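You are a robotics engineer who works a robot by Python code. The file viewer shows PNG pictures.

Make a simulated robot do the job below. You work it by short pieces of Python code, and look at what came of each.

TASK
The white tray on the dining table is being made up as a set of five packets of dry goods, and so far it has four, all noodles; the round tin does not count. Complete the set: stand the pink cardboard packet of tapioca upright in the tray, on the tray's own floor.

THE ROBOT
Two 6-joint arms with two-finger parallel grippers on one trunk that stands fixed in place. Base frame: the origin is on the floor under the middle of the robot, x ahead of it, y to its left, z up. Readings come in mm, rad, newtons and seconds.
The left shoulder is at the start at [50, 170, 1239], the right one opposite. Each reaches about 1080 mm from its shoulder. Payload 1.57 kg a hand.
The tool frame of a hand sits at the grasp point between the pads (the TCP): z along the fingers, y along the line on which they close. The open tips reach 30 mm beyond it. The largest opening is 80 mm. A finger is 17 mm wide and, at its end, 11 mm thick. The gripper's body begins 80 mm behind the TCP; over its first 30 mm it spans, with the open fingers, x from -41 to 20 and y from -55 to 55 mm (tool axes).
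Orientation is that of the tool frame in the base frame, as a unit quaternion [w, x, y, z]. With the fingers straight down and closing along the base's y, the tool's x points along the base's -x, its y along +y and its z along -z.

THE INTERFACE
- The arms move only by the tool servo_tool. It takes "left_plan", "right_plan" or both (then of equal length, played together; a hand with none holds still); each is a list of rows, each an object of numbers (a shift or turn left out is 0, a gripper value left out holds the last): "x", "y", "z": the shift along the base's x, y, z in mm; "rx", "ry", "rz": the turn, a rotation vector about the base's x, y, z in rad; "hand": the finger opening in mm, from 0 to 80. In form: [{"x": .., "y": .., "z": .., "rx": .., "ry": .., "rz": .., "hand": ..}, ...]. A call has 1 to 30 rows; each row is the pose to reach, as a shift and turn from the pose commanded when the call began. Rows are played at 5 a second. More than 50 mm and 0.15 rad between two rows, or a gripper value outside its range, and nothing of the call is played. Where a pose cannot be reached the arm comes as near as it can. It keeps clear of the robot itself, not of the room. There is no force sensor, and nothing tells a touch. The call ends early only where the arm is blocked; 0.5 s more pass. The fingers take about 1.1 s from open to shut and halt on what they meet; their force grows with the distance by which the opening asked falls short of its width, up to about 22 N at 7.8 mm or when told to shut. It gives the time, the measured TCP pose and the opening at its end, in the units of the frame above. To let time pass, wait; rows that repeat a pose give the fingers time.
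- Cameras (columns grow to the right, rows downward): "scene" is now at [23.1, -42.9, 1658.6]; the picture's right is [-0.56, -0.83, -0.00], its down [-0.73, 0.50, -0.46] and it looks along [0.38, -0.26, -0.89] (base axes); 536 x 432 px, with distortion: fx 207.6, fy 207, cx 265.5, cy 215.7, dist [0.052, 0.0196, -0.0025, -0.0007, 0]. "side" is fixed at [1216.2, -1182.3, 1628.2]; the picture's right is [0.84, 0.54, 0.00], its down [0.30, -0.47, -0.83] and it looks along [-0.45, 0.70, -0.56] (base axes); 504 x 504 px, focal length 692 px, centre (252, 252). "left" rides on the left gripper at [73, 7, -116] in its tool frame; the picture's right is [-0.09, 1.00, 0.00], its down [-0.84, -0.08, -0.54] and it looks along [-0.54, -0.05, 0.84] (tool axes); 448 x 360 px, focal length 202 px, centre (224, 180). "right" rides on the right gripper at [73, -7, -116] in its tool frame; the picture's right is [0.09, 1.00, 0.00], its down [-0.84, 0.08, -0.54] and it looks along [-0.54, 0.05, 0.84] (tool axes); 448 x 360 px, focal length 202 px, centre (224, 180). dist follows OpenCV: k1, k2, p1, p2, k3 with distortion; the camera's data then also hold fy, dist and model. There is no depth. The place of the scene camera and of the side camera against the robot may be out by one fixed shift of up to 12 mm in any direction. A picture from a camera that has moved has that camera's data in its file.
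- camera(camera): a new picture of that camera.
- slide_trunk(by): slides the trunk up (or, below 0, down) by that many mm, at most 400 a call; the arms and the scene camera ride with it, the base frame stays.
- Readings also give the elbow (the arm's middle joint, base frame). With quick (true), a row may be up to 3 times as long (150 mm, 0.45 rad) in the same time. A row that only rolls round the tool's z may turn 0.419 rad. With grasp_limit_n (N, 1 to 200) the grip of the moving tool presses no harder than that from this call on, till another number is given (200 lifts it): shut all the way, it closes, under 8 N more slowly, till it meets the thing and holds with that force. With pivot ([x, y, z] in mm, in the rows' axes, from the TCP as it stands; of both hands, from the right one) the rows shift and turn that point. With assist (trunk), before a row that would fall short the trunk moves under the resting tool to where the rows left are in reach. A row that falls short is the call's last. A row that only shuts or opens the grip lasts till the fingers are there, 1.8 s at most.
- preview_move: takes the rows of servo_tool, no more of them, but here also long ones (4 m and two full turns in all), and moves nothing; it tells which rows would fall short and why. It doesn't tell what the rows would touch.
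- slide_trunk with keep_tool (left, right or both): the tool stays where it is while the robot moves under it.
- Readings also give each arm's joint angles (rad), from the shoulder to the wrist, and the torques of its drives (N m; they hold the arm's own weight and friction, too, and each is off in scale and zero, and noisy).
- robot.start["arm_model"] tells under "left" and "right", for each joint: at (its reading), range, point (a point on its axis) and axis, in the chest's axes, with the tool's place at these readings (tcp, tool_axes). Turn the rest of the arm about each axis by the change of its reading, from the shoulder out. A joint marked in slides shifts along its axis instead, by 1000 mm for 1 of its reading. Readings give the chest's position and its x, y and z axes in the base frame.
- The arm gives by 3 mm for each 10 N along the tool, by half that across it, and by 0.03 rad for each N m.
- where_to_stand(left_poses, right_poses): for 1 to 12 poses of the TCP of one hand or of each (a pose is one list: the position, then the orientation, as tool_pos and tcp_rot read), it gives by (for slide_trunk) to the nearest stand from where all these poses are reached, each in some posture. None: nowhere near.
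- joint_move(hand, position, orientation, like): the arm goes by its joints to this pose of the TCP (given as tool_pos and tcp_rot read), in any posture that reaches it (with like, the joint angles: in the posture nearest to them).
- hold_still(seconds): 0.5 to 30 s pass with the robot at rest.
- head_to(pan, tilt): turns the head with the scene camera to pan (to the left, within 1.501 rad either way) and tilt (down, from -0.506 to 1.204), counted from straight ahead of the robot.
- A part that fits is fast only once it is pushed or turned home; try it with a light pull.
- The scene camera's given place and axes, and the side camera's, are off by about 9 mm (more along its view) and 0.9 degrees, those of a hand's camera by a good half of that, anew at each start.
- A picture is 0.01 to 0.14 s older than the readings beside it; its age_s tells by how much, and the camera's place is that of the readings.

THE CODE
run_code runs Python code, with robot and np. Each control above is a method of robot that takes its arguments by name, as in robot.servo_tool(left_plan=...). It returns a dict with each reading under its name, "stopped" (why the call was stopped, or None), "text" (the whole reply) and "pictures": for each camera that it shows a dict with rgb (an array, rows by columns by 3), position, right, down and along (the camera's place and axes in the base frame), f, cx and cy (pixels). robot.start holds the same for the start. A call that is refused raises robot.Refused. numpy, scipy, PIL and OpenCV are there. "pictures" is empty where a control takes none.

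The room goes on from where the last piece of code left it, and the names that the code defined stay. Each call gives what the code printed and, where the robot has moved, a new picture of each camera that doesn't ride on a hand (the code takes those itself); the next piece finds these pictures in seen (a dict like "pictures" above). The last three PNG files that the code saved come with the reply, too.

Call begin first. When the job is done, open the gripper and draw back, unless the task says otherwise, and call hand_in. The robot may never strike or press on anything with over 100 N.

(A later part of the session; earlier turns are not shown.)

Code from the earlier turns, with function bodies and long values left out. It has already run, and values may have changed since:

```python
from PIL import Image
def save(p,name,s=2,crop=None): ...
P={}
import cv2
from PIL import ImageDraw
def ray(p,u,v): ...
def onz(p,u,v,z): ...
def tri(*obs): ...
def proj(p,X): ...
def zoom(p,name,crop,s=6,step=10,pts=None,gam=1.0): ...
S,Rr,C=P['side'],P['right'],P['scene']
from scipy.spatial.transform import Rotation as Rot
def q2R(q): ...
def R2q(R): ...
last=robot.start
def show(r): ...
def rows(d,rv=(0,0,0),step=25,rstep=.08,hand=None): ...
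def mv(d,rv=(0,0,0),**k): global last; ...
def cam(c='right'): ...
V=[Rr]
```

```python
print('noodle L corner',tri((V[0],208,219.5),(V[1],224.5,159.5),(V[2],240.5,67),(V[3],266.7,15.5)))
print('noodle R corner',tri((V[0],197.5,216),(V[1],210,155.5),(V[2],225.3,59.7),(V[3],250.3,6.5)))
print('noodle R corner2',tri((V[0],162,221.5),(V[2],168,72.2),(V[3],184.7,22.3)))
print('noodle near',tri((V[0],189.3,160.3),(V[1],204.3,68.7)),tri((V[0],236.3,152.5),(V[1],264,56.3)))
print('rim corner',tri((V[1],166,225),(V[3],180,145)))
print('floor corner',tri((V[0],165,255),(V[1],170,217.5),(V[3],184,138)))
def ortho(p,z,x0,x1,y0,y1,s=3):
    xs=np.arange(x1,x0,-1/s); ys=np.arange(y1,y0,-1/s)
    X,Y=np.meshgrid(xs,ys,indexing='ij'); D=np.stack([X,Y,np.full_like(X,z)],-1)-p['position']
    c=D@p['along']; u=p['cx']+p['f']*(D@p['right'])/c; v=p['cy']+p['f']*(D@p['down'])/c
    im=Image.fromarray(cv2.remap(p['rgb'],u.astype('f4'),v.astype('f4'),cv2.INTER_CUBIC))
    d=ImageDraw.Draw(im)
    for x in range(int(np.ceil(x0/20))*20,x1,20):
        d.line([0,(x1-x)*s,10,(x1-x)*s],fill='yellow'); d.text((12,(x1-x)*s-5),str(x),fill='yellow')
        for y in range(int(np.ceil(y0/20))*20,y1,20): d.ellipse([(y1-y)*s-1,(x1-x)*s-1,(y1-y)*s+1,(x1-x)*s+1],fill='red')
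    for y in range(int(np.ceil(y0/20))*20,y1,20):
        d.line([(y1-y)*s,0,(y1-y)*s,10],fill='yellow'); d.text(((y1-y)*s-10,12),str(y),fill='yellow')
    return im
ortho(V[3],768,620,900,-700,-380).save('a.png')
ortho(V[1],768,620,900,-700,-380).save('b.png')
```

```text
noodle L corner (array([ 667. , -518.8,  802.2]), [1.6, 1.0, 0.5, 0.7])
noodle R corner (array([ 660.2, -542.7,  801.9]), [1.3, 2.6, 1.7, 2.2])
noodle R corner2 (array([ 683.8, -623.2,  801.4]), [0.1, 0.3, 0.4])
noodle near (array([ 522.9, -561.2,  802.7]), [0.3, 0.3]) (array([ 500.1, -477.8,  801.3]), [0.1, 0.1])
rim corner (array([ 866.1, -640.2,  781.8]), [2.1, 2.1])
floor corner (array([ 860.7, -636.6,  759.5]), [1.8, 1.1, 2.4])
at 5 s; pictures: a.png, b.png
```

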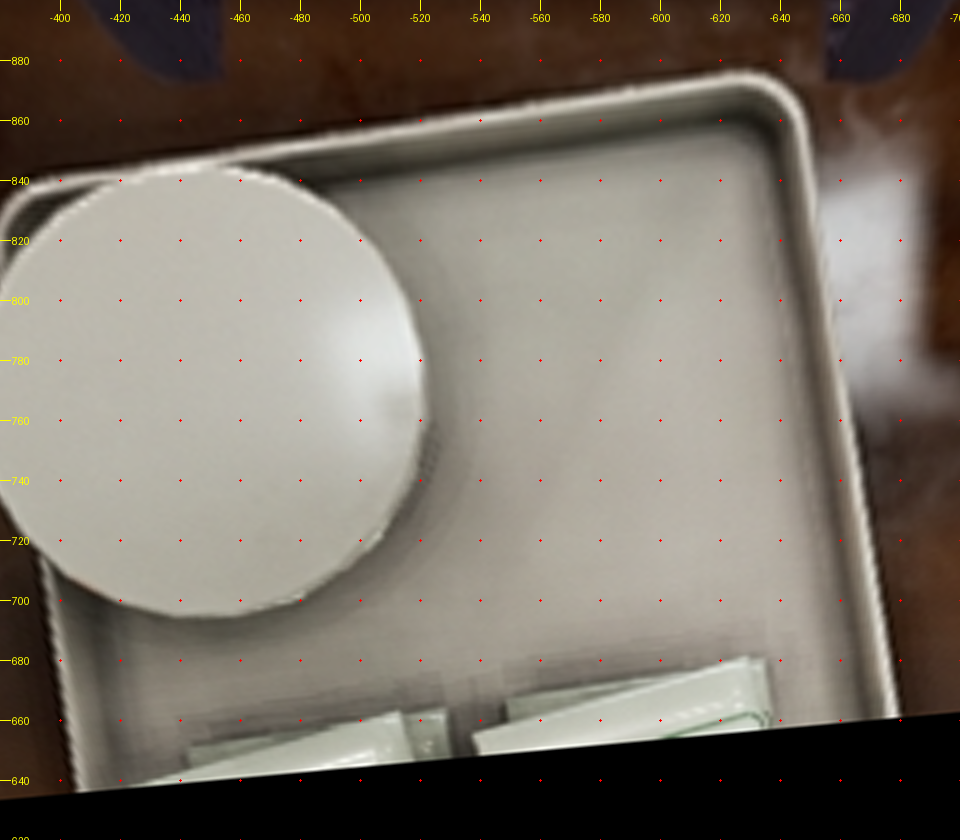

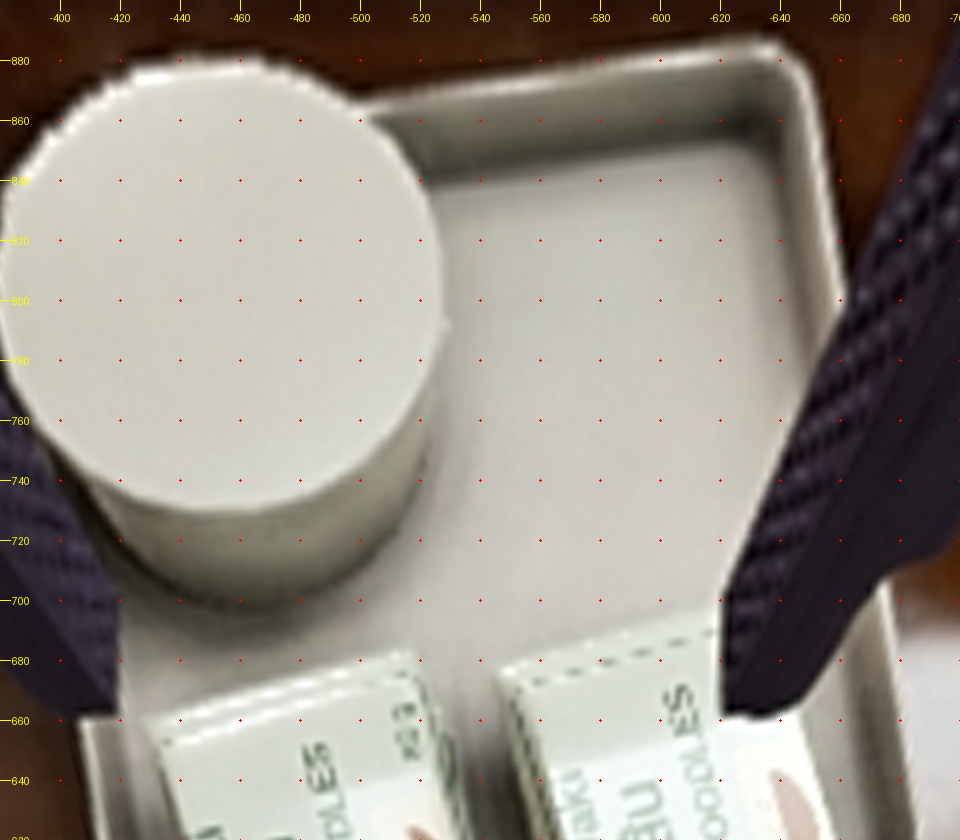

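```python
mv([-260,200,0],(0,0,.2)); V.append(cam())
mv([0,180,0],(0,0,.36)); V.append(cam())
mv([100,80,0]); V.append(cam())
save(V[4],'a.png');save(V[5],'b.png');save(V[6],'c.png')
```

```text
{'stopped': None, 'time_s': 9.4, 'right_tool_pos': [519.3, -362.0, 1018.8], 'right_tcp_rot': [0.001, -0.098, 0.995, -0.003], 'right_gripper_width': 80.3, 'right_joint angles': [0.386, 0.0, 0.052, 0.052, -0.005, -1.566, -0.585], 'right_joint torques': [-0.21, -0.02, 0.43, 0.3, 0.01, -0.05, -0.07], 'left_tool_pos': [793.9, 170.2, 1018.5], 'chest position': [0.4, -0.6, 1237.8]}
{'stopped': None, 'time_s': 12.3, 'right_tool_pos': [520.4, -181.4, 1018.6], 'right_tcp_rot': [-0.001, -0.275, 0.961, -0.002], 'right_gripper_width': 80.3, 'right_joint angles': [0.024, 0.0, 0.035, 0.035, -0.005, -1.569, -0.581], 'right_joint torques': [0.49, -0.01, 0.04, 0.08, -0.02, 0.0, -0.01], 'left_tool_pos': [794.0, 170.4, 1018.4], 'chest position': [0.5, -0.3, 1237.8]}
{'stopped': None, 'time_s': 14.3, 'right_tool_pos': [622.2, -101.7, 1018.6], 'right_tcp_rot': [-0.001, -0.275, 0.961, -0.003], 'right_gripper_width': 80.3, 'right_joint angles': [-0.12, 0.0, 0.087, 0.087, -0.005, -1.571, -0.435], 'right_joint torques': [0.62, 0.03, -0.23, -0.21, 0.07, 0.06, -0.07], 'left_tool_pos': [794.1, 170.5, 1018.3], 'chest position': [0.6, -0.2, 1237.8]}
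at 14 s; pictures: scene, side, a.png, b.png, c.png
```

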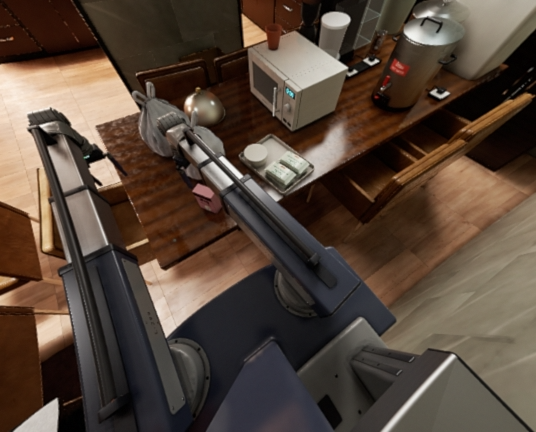

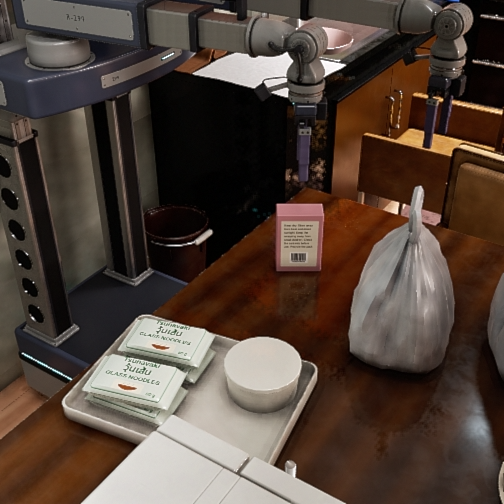

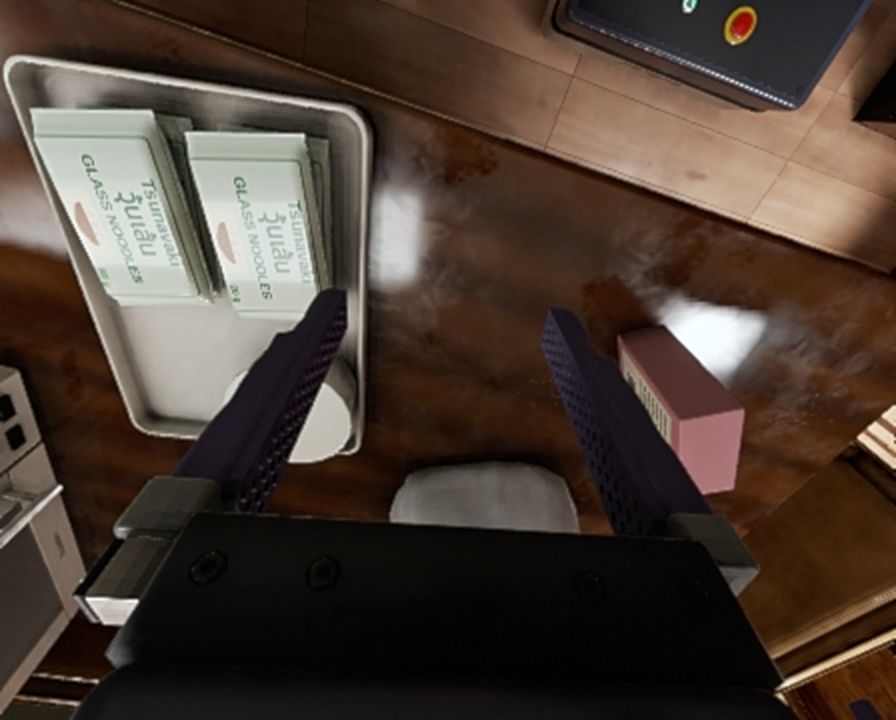

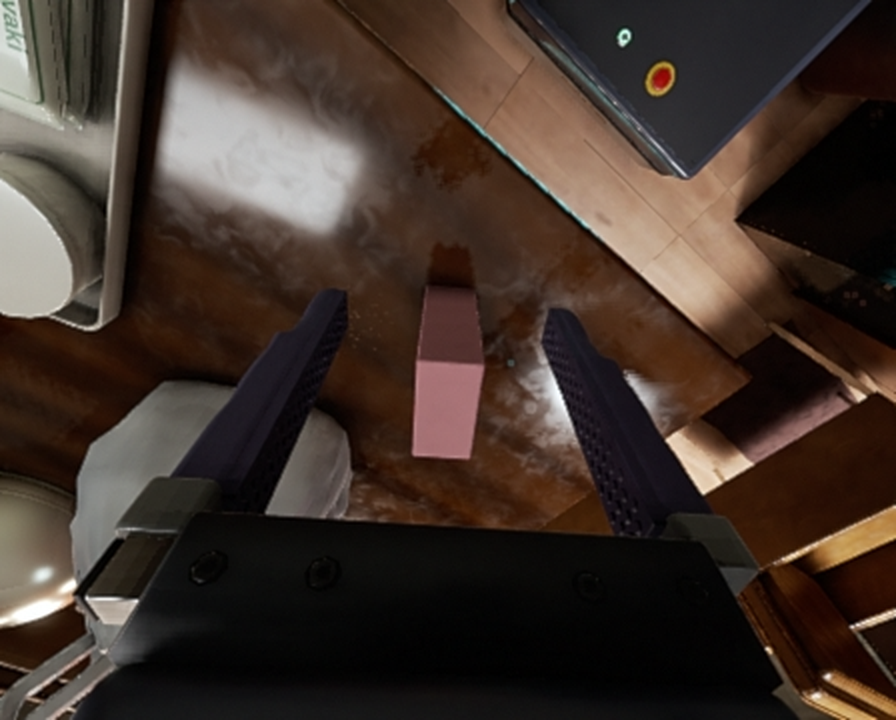

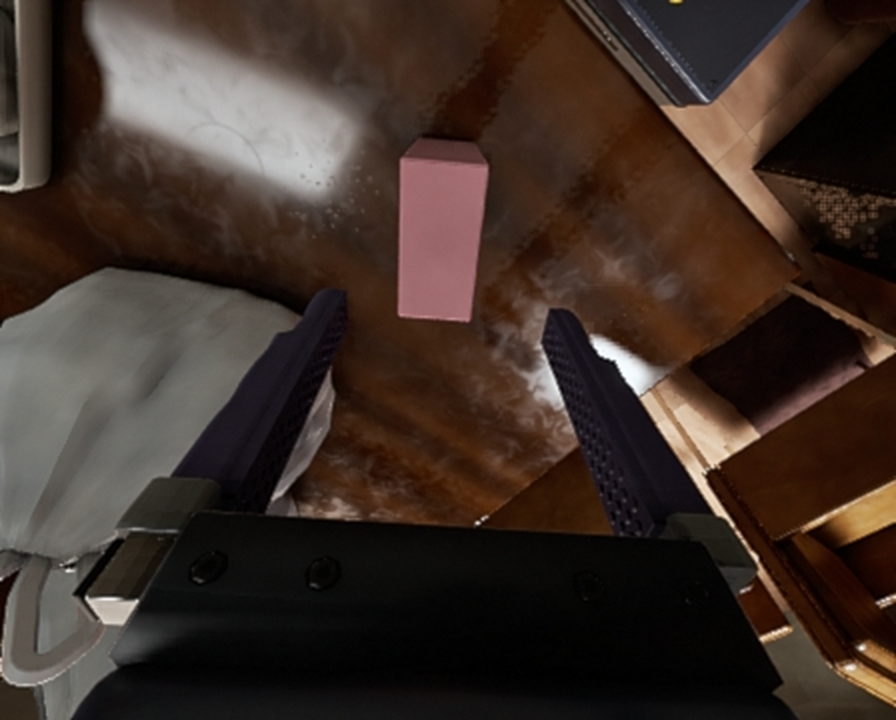

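```python
zoom(V[4],'a.png',(295,150,385,255),9,gam=.7)
zoom(V[5],'b.png',(185,130,265,240),9,gam=.7)
zoom(V[6],'c.png',(185,60,265,170),9,gam=.7)
```

```text
at 14 s; pictures: a.png, b.png, c.png
```

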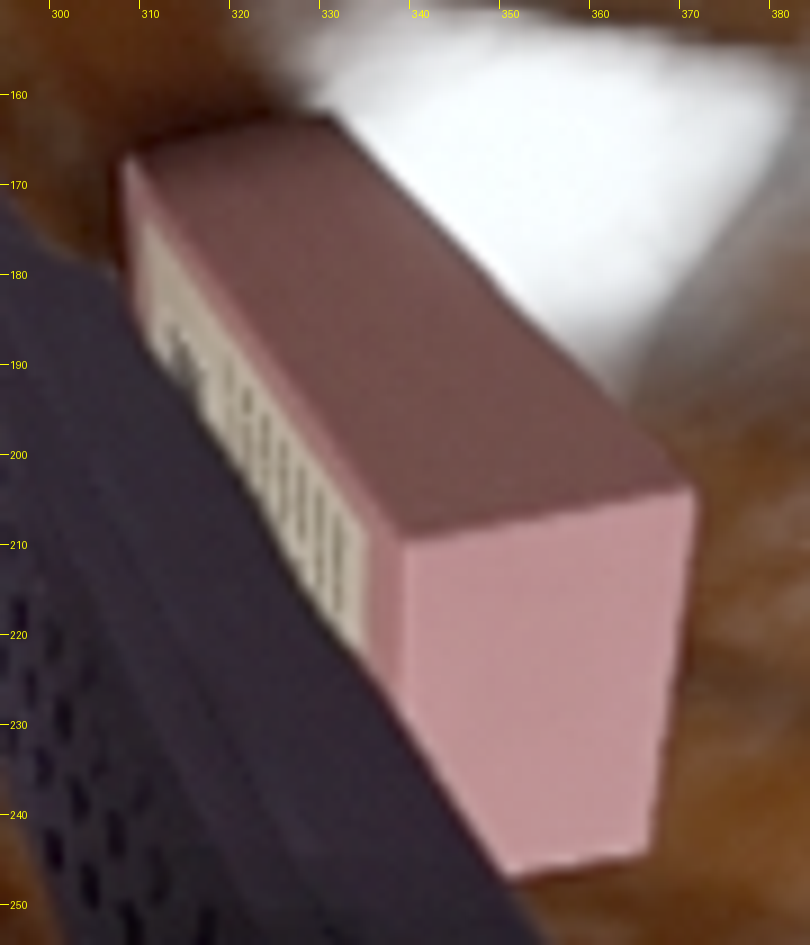

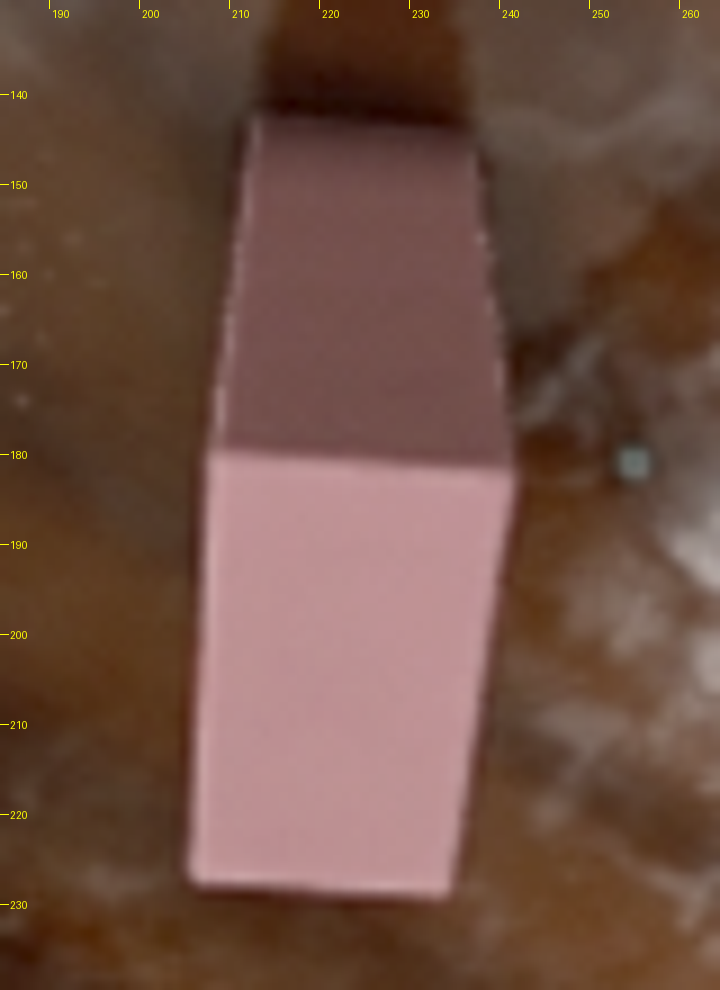

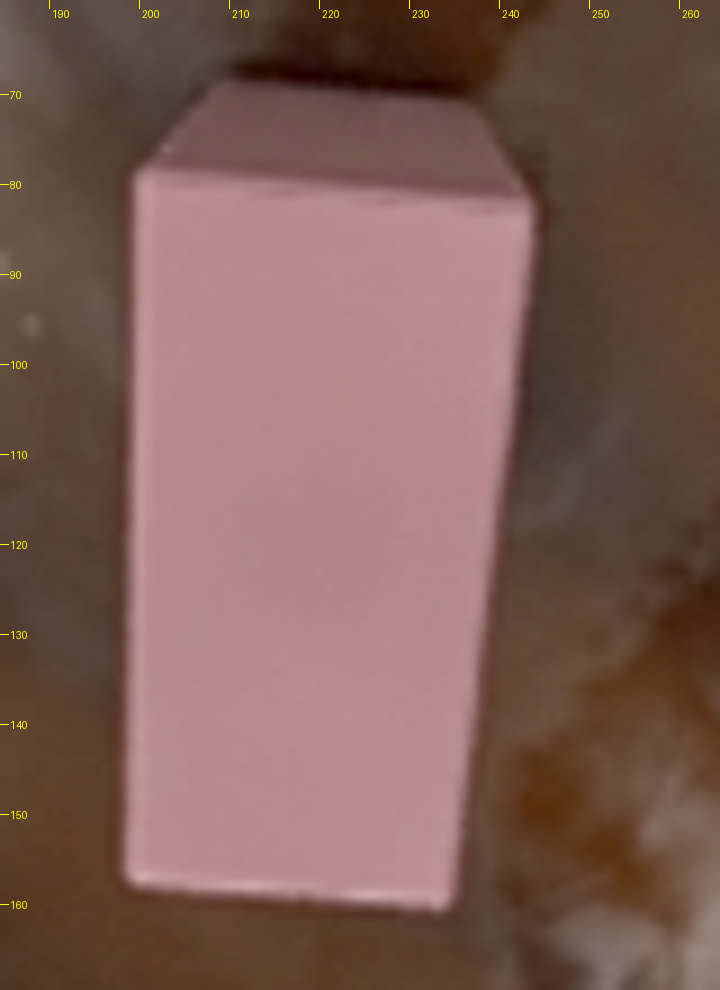

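```python
O={'A':[(0,416.3,241.7),(4,339.3,209.6),(5,207.7,179.6),(6,199.5,78.6)],
'B':[(0,416.5,270.3),(5,205.4,227.8),(6,198.4,158)],
'C':[(0,447,233),(4,371.8,203.6),(5,242,181.7),(6,244,81.7)],
'D':[(0,444.3,264),(4,366.7,244.4),(5,234.7,229.3),(6,235,160.5)],
'a':[(0,368.5,194.5),(4,308.3,166),(5,212.4,142.2),(6,209.3,68.3)],
'c':[(4,331.3,161.8),(5,237,143.5),(6,237,70.3)]}
T={}
for k,o in O.items():
    T[k],e=tri(*[(V[i],u,v) for i,u,v in o]); print(k,T[k],e, tri(*[(V[i],u,v) for i,u,v in o if i>=5]))
cen=(T['A']+T['B']+T['C']+T['D'])/4; dl=(T['B']+T['D']-T['A']-T['C'])/2
print(cen,np.linalg.norm(dl),np.arctan2(dl[1],dl[0]),np.linalg.norm(T['C']-T['A']))
L=P['left']
print('table edge left', onz(L,248,100,755),onz(L,250,200,755))
print('bag',onz(L,112,180,800),onz(L,50,127,800))
print('chair back', tri((L,430,80),(S,454,146)))
```

```text
A [ 598.9 -151.5  894.3] [1.2, 1.5, 0.6, 0.5] (array([ 598.7, -151.7,  894.7]), [0.6, 0.6])
B [ 679.5 -100.2  893.2] [0.8, 1.3, 0.6] (array([ 678. , -101.1,  896.2]), [0.7, 0.7])
C [ 573.2 -111.4  894. ] [1.9, 2.0, 0.6, 1.3] (array([ 571.9, -111.6,  895.5]), [0.2, 0.2])
D [653.1 -59.8 894.9] [1.7, 2.4, 0.4, 1.5] (array([651.6, -60.3, 895.8]), [0.6, 0.6])
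a [ 598.6 -151.9  755.8] [1.1, 0.8, 1.5, 2.2] (array([ 597.5, -152. ,  759.1]), [1.7, 1.7])
c [ 572.  -113.5  761.2] [2.1, 1.3, 0.9] (array([ 571.4, -112.8,  758.6]), [0.1, 0.1])
[ 626.175 -105.725  894.1  ] 95.32667517541977 0.5701083984822148 47.62971761411142
table edge left [797.00177941 212.72455402 755.        ] [1023.71851845  211.04605175  755.        ]
bag [912.24600899 -62.10251571 800.        ] [ 799.98819988 -124.45082957  800.        ]
chair back (array([775.3, 410.8, 885.5]), [9.1, 9.1])
at 14 s; pictures: none, as the robot has not moved
```

```python
robot.head_to(pan=1.2,tilt=1.15); H1=cam('scene')
robot.head_to(pan=0.3,tilt=0.9); H2=cam('scene')
robot.head_to(pan=-1.4,tilt=1.15); H3=cam('scene')
robot.head_to(pan=-0.4,tilt=1.0)
save(H1,'a.png');save(H2,'b.png');save(H3,'c.png')
for uv in [(293,98),(193,74),(335,100),(175,72)]: print(onz(S,*uv,900))
```

```text
[296.50855583 454.73308749 900.        ]
[-61.26699509 460.14679135 900.        ]
[403.45827936 505.79563724 900.        ]
[-118.94481218  444.39715234  900.        ]
at 22 s; pictures: scene, side, a.png, b.png, c.png
```

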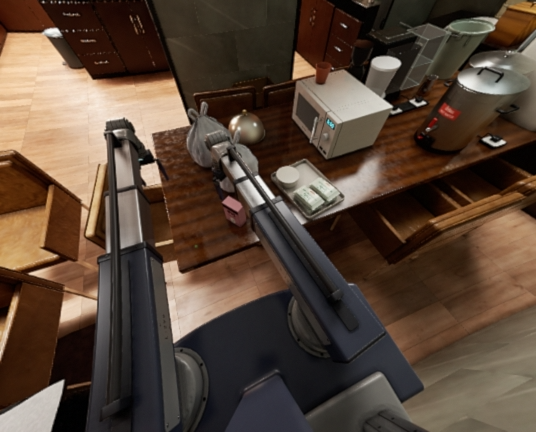

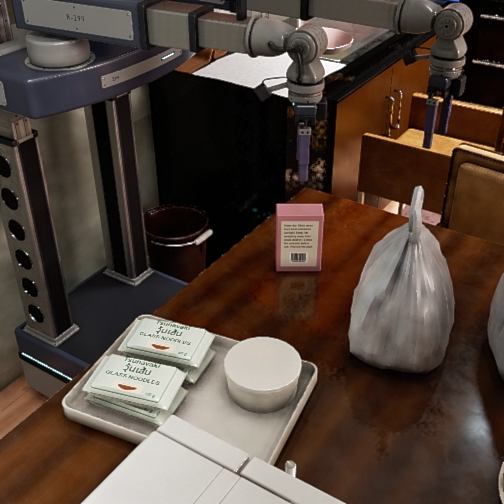

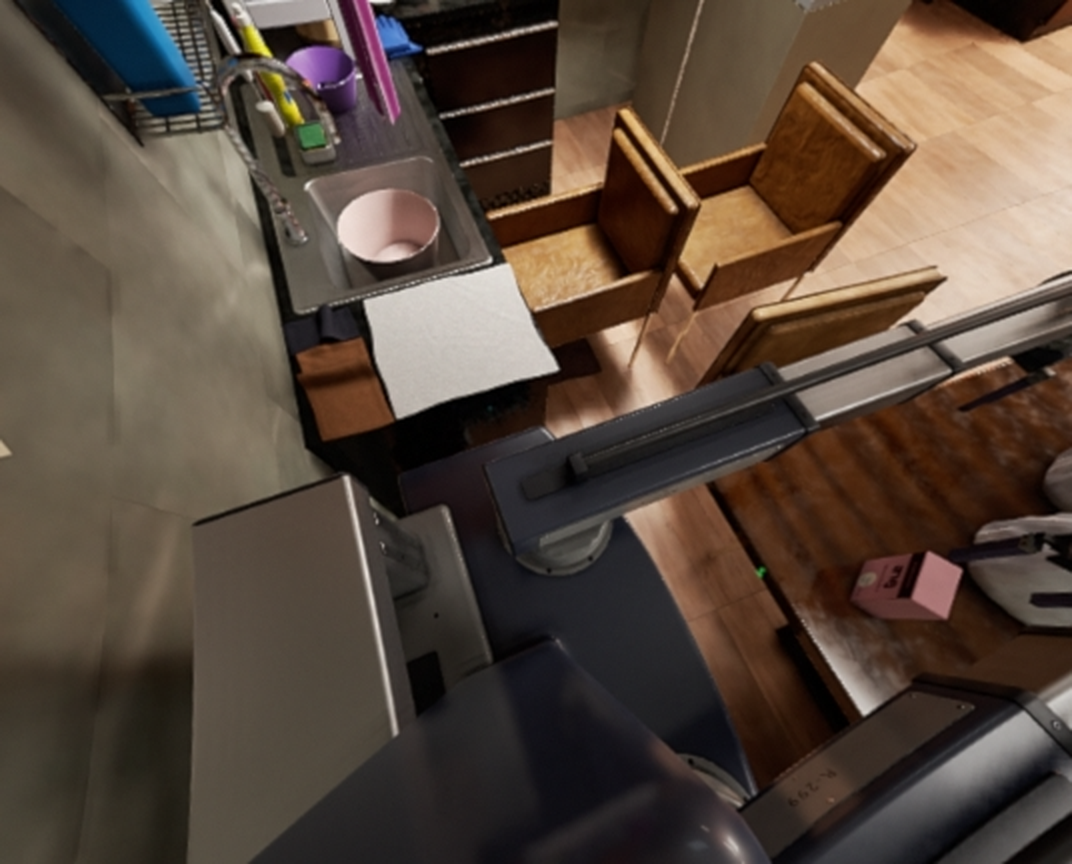

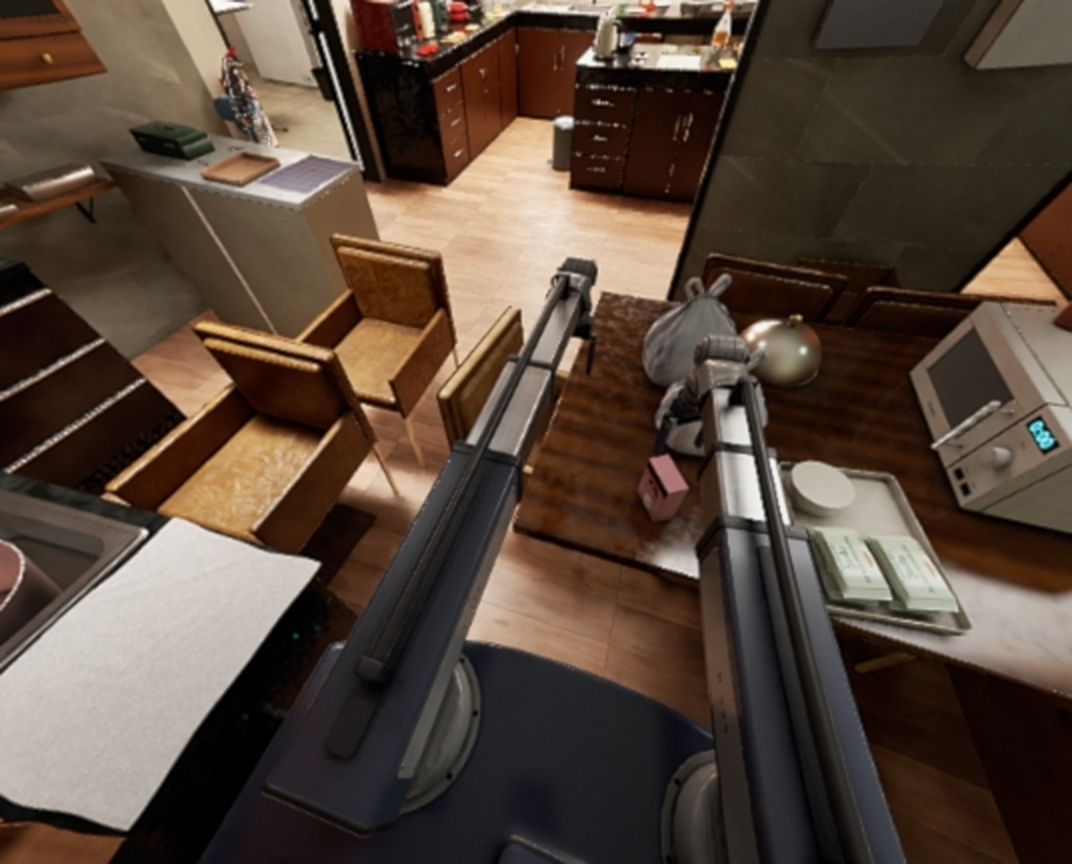

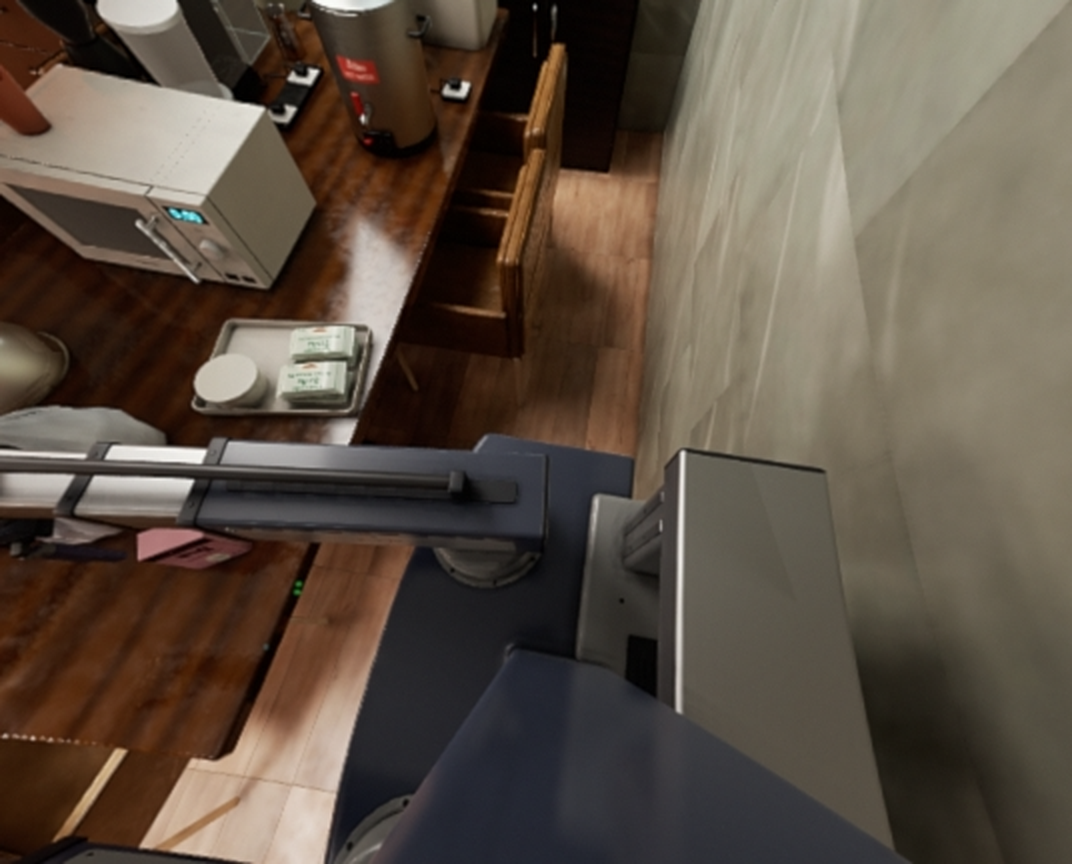

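```python
print('shelf edge',onz(H1,200,237,1130),onz(H1,272,213,1130),'cloth',tri((H1,279,185),(S,293,98)))
def yaw(r):
    M=q2R(r['right_tcp_rot']).as_matrix(); return np.arctan2(-M[1,0],-M[0,0])
print(yaw(last))
mv([4,-4,0],(0,0,0.570-yaw(last)))
last=robot.slide_trunk(by=-80); show(last)
V.append(cam()); save(V[-1],'a.png')
print([ (k,proj(V[-1],T[k]).round(1)) for k in 'ABCD'])
zoom(V[-1],'b.png',(140,50,310,230),5,pts=[proj(V[-1],T[k]) for k in 'ABCDac'])
```

```text
shelf edge [-112.31254284  287.40273021 1130.        ] [  90.21914651  283.67068514 1130.        ] cloth (array([238.8, 530.5, 854. ]), [15.9, 15.9])
0.5574145018866105
{'stopped': None, 'time_s': 22.8, 'right_tool_pos': [625.1, -106.3, 1018.8], 'right_tcp_rot': [-0.001, -0.282, 0.959, -0.002], 'right_gripper_width': 80.3, 'right_joint angles': [-0.112, 0.0, 0.089, 0.089, -0.005, -1.571, -0.459], 'right_joint torques': [0.39, 0.01, 0.21, -0.3, -0.01, 0.02, -0.04], 'left_tool_pos': [794.1, 170.4, 1018.3], 'chest position': [0.7, -0.2, 1237.8]}
{'stopped': None, 'time_s': 24.3, 'right_tool_pos': [625.9, -105.5, 937.8], 'right_tcp_rot': [-0.001, -0.282, 0.959, -0.002], 'right_gripper_width': 80.3, 'right_joint angles': [-0.113, 0.0, 0.089, 0.089, -0.005, -1.571, -0.459], 'right_joint torques': [-0.25, 0.01, -0.27, -0.16, -0.03, 0.01, 0.0], 'left_tool_pos': [794.6, 170.1, 936.7], 'chest position': [0.7, 0.8, 1158.1]}
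[('A', array([197.4,  89.7])), ('B', array([194.8, 193.5])), ('C', array([261.5,  96.2])), ('D', array([243.3, 197.9]))]
at 24 s; pictures: scene, side, a.png, b.png
```

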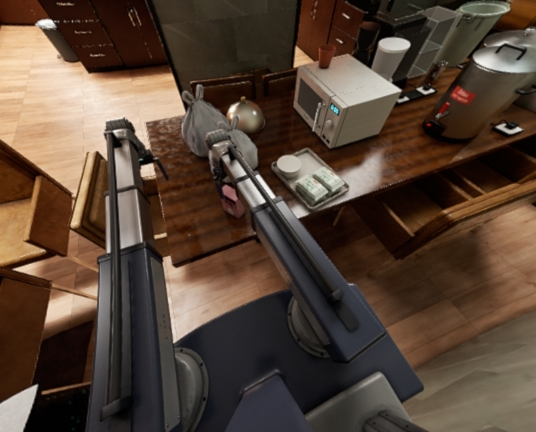

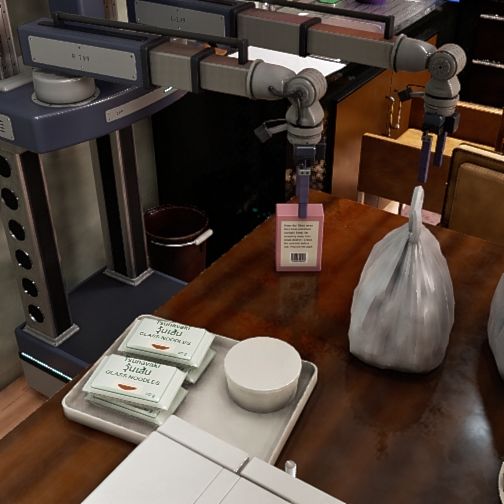

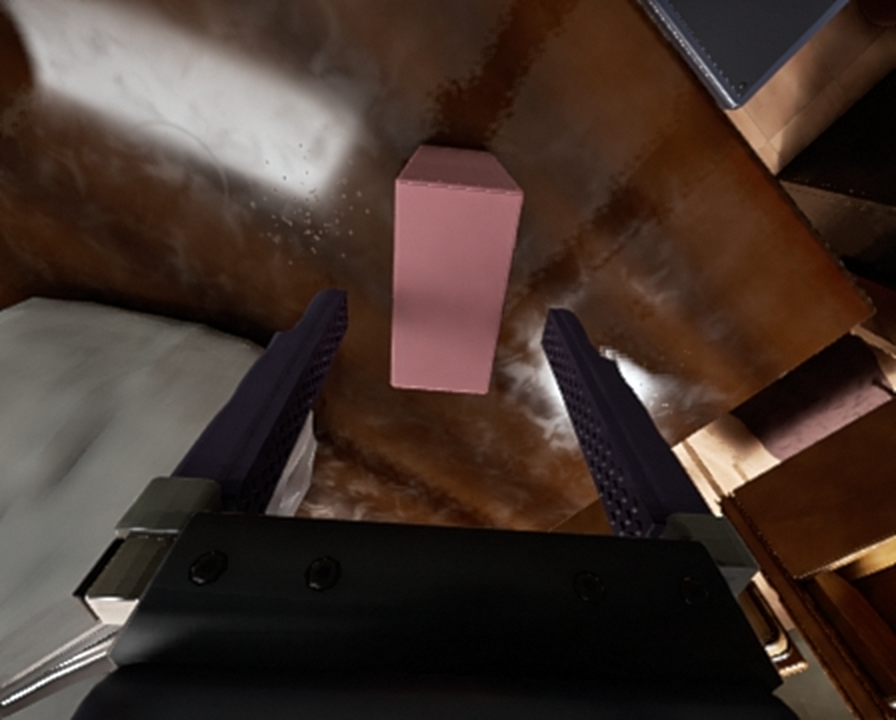

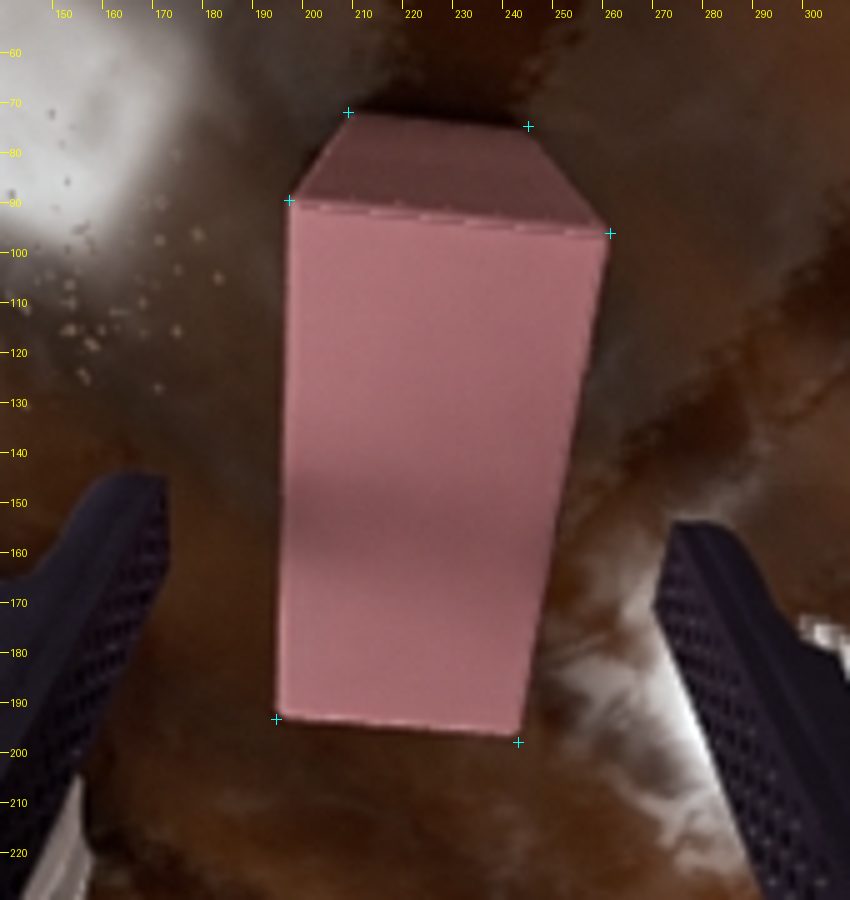

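```python
M=q2R(last['right_tcp_rot']).as_matrix(); p0=np.array(last['right_tool_pos'])
for y in (-40,40): print(proj(V[-1],p0+M@[6,y,30]))
last=robot.slide_trunk(by=-40); show(last)
last=robot.slide_trunk(by=-40); show(last)
V.append(cam()); save(V[-1],'a.png')
```

```text
[173.65327463 147.72068378]
[274.25822011 156.32103822]
{'stopped': None, 'time_s': 25.4, 'right_tool_pos': [625.1, -106.4, 898.9], 'right_tcp_rot': [-0.001, -0.282, 0.959, -0.002], 'right_gripper_width': 80.3, 'right_joint angles': [-0.113, 0.0, 0.089, 0.089, -0.005, -1.571, -0.459], 'right_joint torques': [0.36, -0.05, -0.06, -0.1, -0.01, -0.01, -0.06], 'left_tool_pos': [792.1, 170.2, 899.0], 'chest position': [-0.1, -0.3, 1120.4]}
{'stopped': None, 'time_s': 26.6, 'right_tool_pos': [624.3, -106.0, 859.1], 'right_tcp_rot': [-0.001, -0.282, 0.959, -0.002], 'right_gripper_width': 80.3, 'right_joint angles': [-0.112, 0.0, 0.089, 0.089, -0.005, -1.571, -0.459], 'right_joint torques': [0.44, -0.01, -0.01, -0.08, 0.0, 0.01, -0.06], 'left_tool_pos': [793.8, 171.8, 858.5], 'chest position': [1.4, 0.7, 1078.8]}
at 27 s; pictures: scene, side, a.png
```

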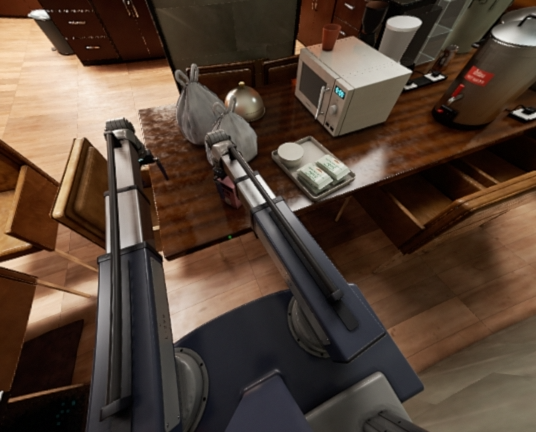

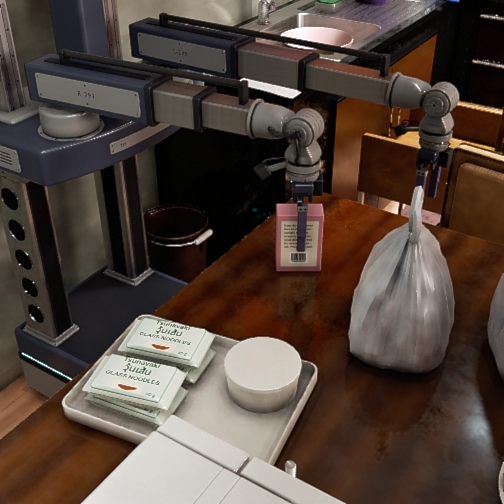

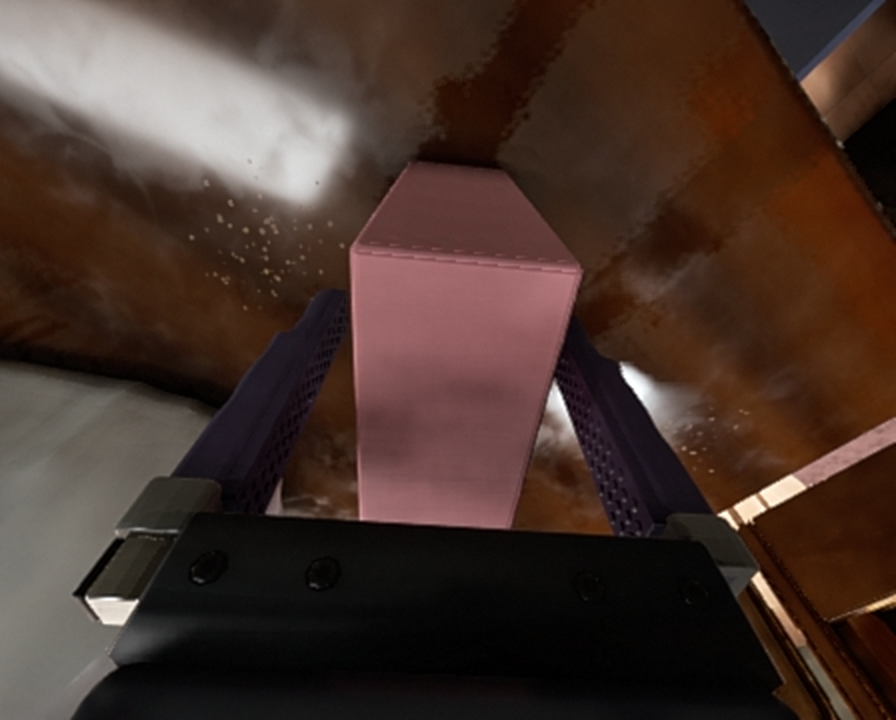

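```python
tq_before=last['right_joint torques']
last=robot.servo_tool(right_plan=[dict(hand=70),dict(hand=62),dict(hand=56),dict(hand=56)]); show(last)
last=robot.servo_tool(right_plan=[dict(hand=0),dict(hand=0),dict(hand=0),dict(hand=0)],grasp_limit_n=16); show(last)
G0=cam(); save(G0,'a.png'); grasp=last
```

```text
{'stopped': None, 'time_s': 28.1, 'right_tool_pos': [624.3, -106.2, 859.0], 'right_tcp_rot': [0.001, -0.282, 0.959, 0.001], 'right_gripper_width': 56.0, 'right_joint angles': [-0.11, 0.0, 0.089, 0.089, 0.002, -1.569, -0.463], 'right_joint torques': [-0.4, 0.03, -0.23, -0.17, -0.05, -0.01, 0.06], 'left_tool_pos': [793.7, 170.8, 858.6], 'chest position': [1.5, 0.7, 1078.7]}
{'stopped': None, 'time_s': 30.0, 'right_tool_pos': [624.5, -106.3, 859.0], 'right_tcp_rot': [0.0, -0.282, 0.959, 0.001], 'right_gripper_width': 47.8, 'right_joint angles': [-0.11, 0.0, 0.089, 0.089, 0.002, -1.571, -0.463], 'right_joint torques': [0.08, 0.02, 0.89, 0.75, 0.01, 0.2, 0.0], 'left_tool_pos': [793.7, 170.7, 858.6], 'chest position': [1.4, 0.7, 1078.7]}
at 30 s; pictures: scene, side, a.png
```

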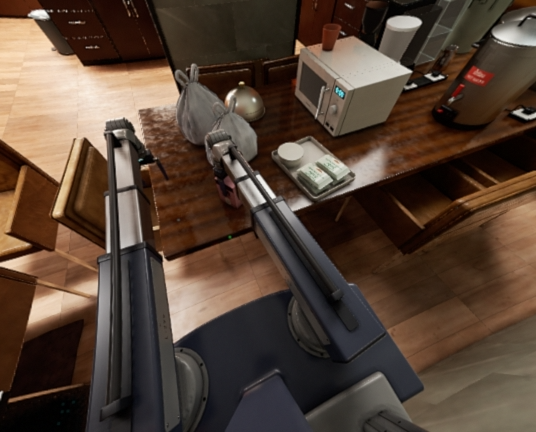

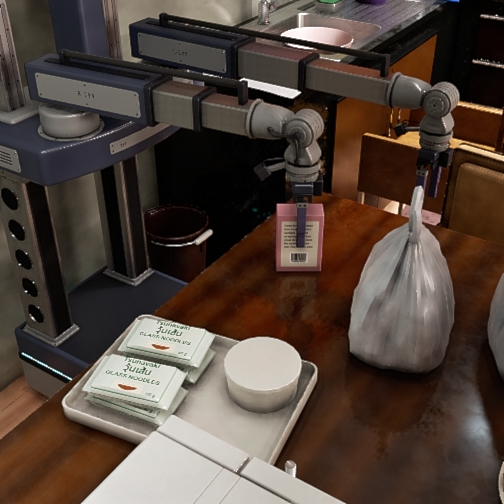

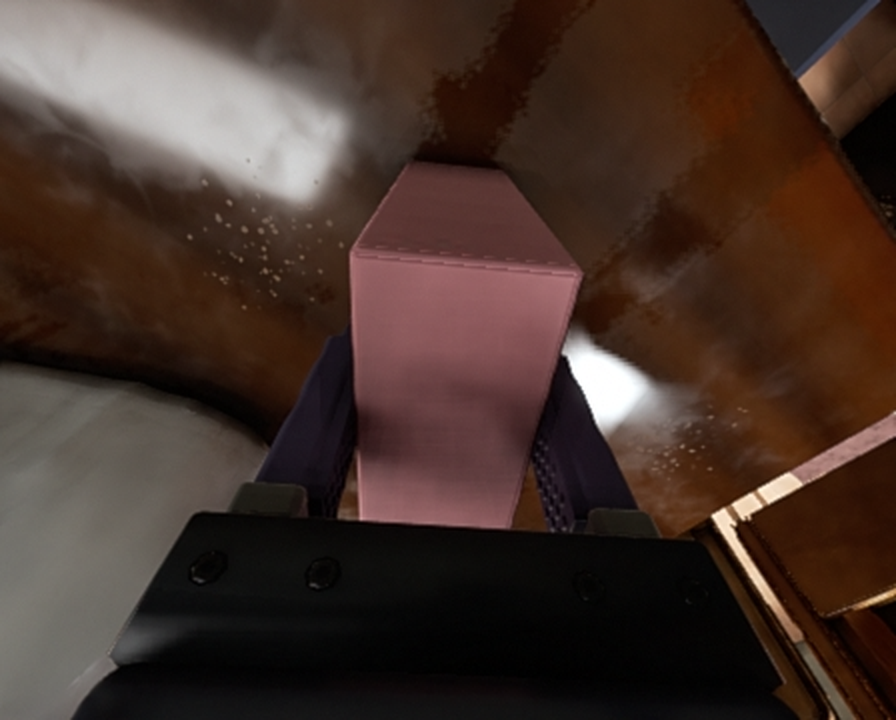

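```python
last=robot.slide_trunk(by=25); show(last)
G1=cam(); save(G1,'a.png')
if last['right_gripper_width']>44:
    last=robot.slide_trunk(by=85); show(last)
G2=cam(); save(G2,'b.png')
zoom(cam('side'),'c.png',(240,120,360,290),5)
```

```text
{'stopped': None, 'time_s': 31.0, 'right_tool_pos': [625.3, -106.5, 884.3], 'right_tcp_rot': [0.0, -0.282, 0.959, 0.001], 'right_gripper_width': 47.8, 'right_joint angles': [-0.11, 0.0, 0.089, 0.089, 0.003, -1.571, -0.463], 'right_joint torques': [0.36, 0.0, 0.44, 0.34, -0.01, -0.03, -0.01], 'left_tool_pos': [794.1, 170.7, 882.1], 'chest position': [1.0, 0.9, 1104.3]}
{'stopped': None, 'time_s': 32.6, 'right_tool_pos': [626.0, -106.6, 967.3], 'right_tcp_rot': [0.0, -0.281, 0.96, 0.001], 'right_gripper_width': 47.8, 'right_joint angles': [-0.108, 0.0, 0.089, 0.089, 0.003, -1.571, -0.463], 'right_joint torques': [0.24, 0.02, 0.07, 0.08, -0.02, -0.05, 0.0], 'left_tool_pos': [791.6, 170.8, 968.3], 'chest position': [-0.2, -0.1, 1190.4]}
at 33 s; pictures: scene, side, a.png, b.png, c.png
```

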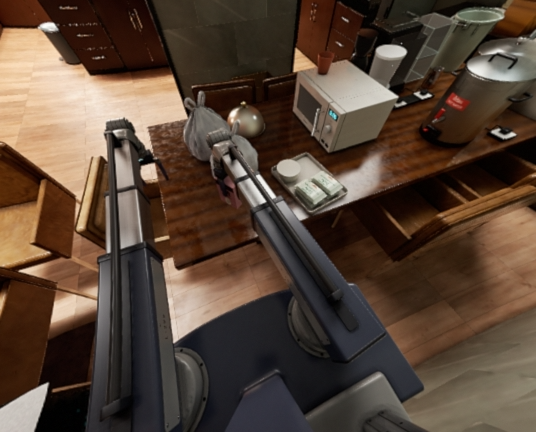

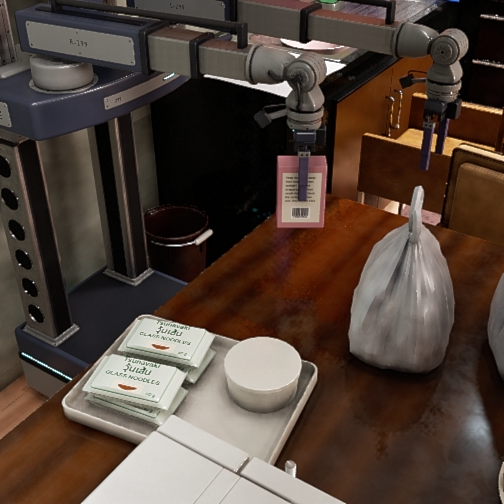

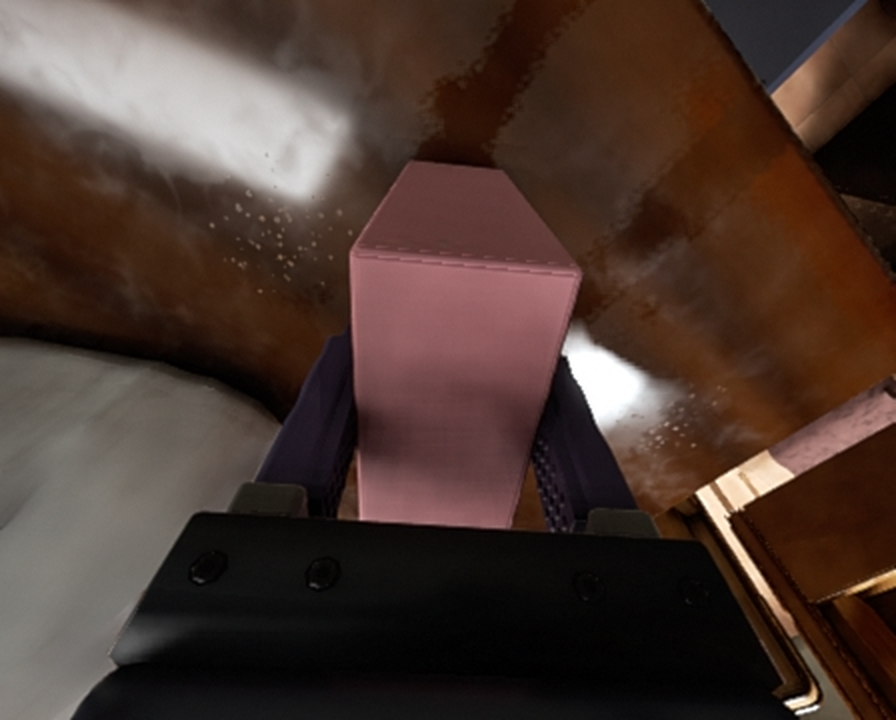

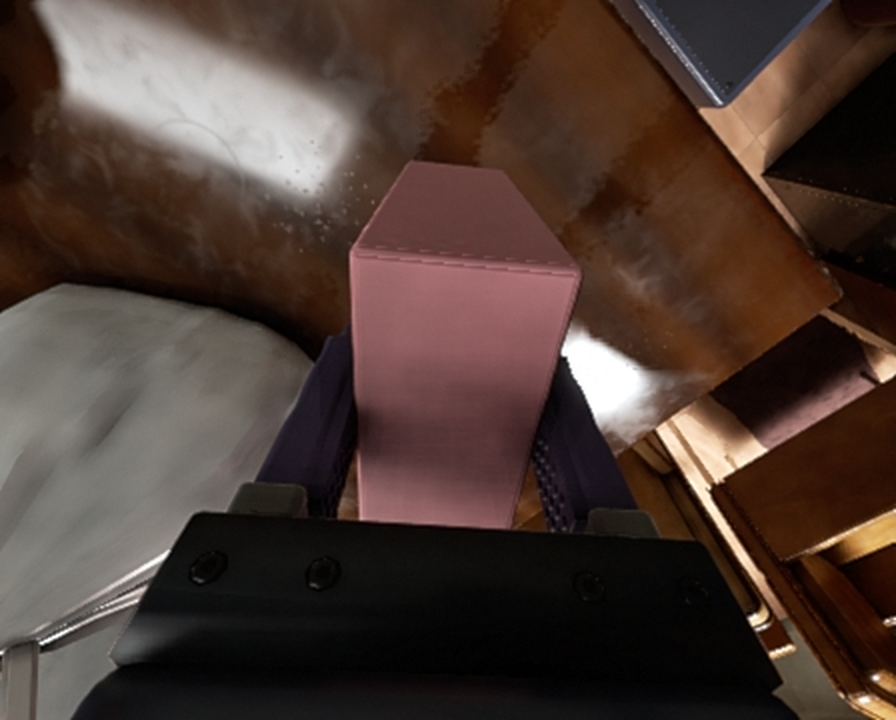

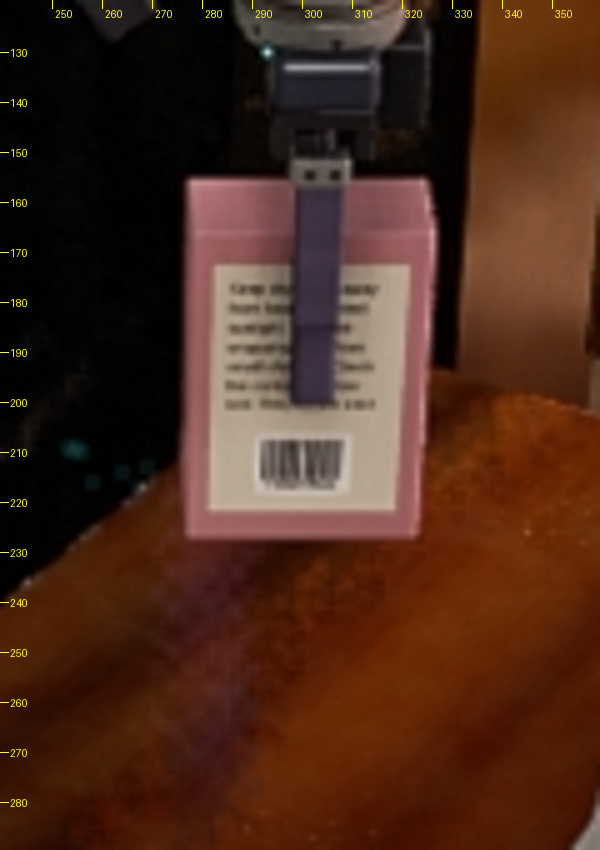

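```python
mv([0,-330,0],(0,0,0.16-0.57),step=20)
p=np.array(last['right_tool_pos'])
mv([766-p[0],-584-p[1],0],(0,0,0),step=18)
print(yaw(last))
G3=cam(); save(G3,'a.png')
def foot(r,z,h=(47.7,24)):
    M=q2R(r['right_tcp_rot']).as_matrix(); p0=np.array(r['right_tool_pos'])
    out=[]
    for sx,sy in [(1,1),(1,-1),(-1,-1),(-1,1)]:
        q=p0+M@[sx*h[0]-1.5,sy*h[1],102]; q[2]=z; out.append(q)
    return out
print(foot(last,762))
zoom(V[3],'b.png',(115,0,345,190),4,pts=[proj(V[3],q) for q in foot(last,762)])
```

```text
{'stopped': None, 'time_s': 37.4, 'right_tool_pos': [625.1, -436.9, 968.2], 'right_tcp_rot': [0.0, -0.081, 0.997, 0.001], 'right_gripper_width': 47.8, 'right_joint angles': [0.435, 0.0, 0.117, 0.117, 0.002, -1.571, -0.597], 'right_joint torques': [-0.61, -0.02, -0.58, -0.42, -0.12, -0.06, 0.07], 'left_tool_pos': [794.7, 168.8, 968.2], 'chest position': [1.1, -1.7, 1188.7]}
{'stopped': None, 'time_s': 40.8, 'right_tool_pos': [767.3, -585.1, 966.3], 'right_tcp_rot': [0.0, -0.081, 0.997, 0.001], 'right_gripper_width': 47.8, 'right_joint angles': [0.525, 0.0, 0.213, 0.213, 0.002, -1.571, -0.686], 'right_joint torques': [-0.56, 0.03, -0.69, -0.38, -0.06, 0.05, 0.03], 'left_tool_pos': [795.0, 168.6, 968.1], 'chest position': [1.4, -1.9, 1188.7]}
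0.16213120836633602
[array([ 717.81525199, -568.66921278,  762.        ]), array([ 725.56349974, -616.03962028,  762.        ]), array([ 819.71237533, -600.63997787,  762.        ]), array([ 811.96412758, -553.26957038,  762.        ])]
at 41 s; pictures: scene, side, a.png, b.png
```

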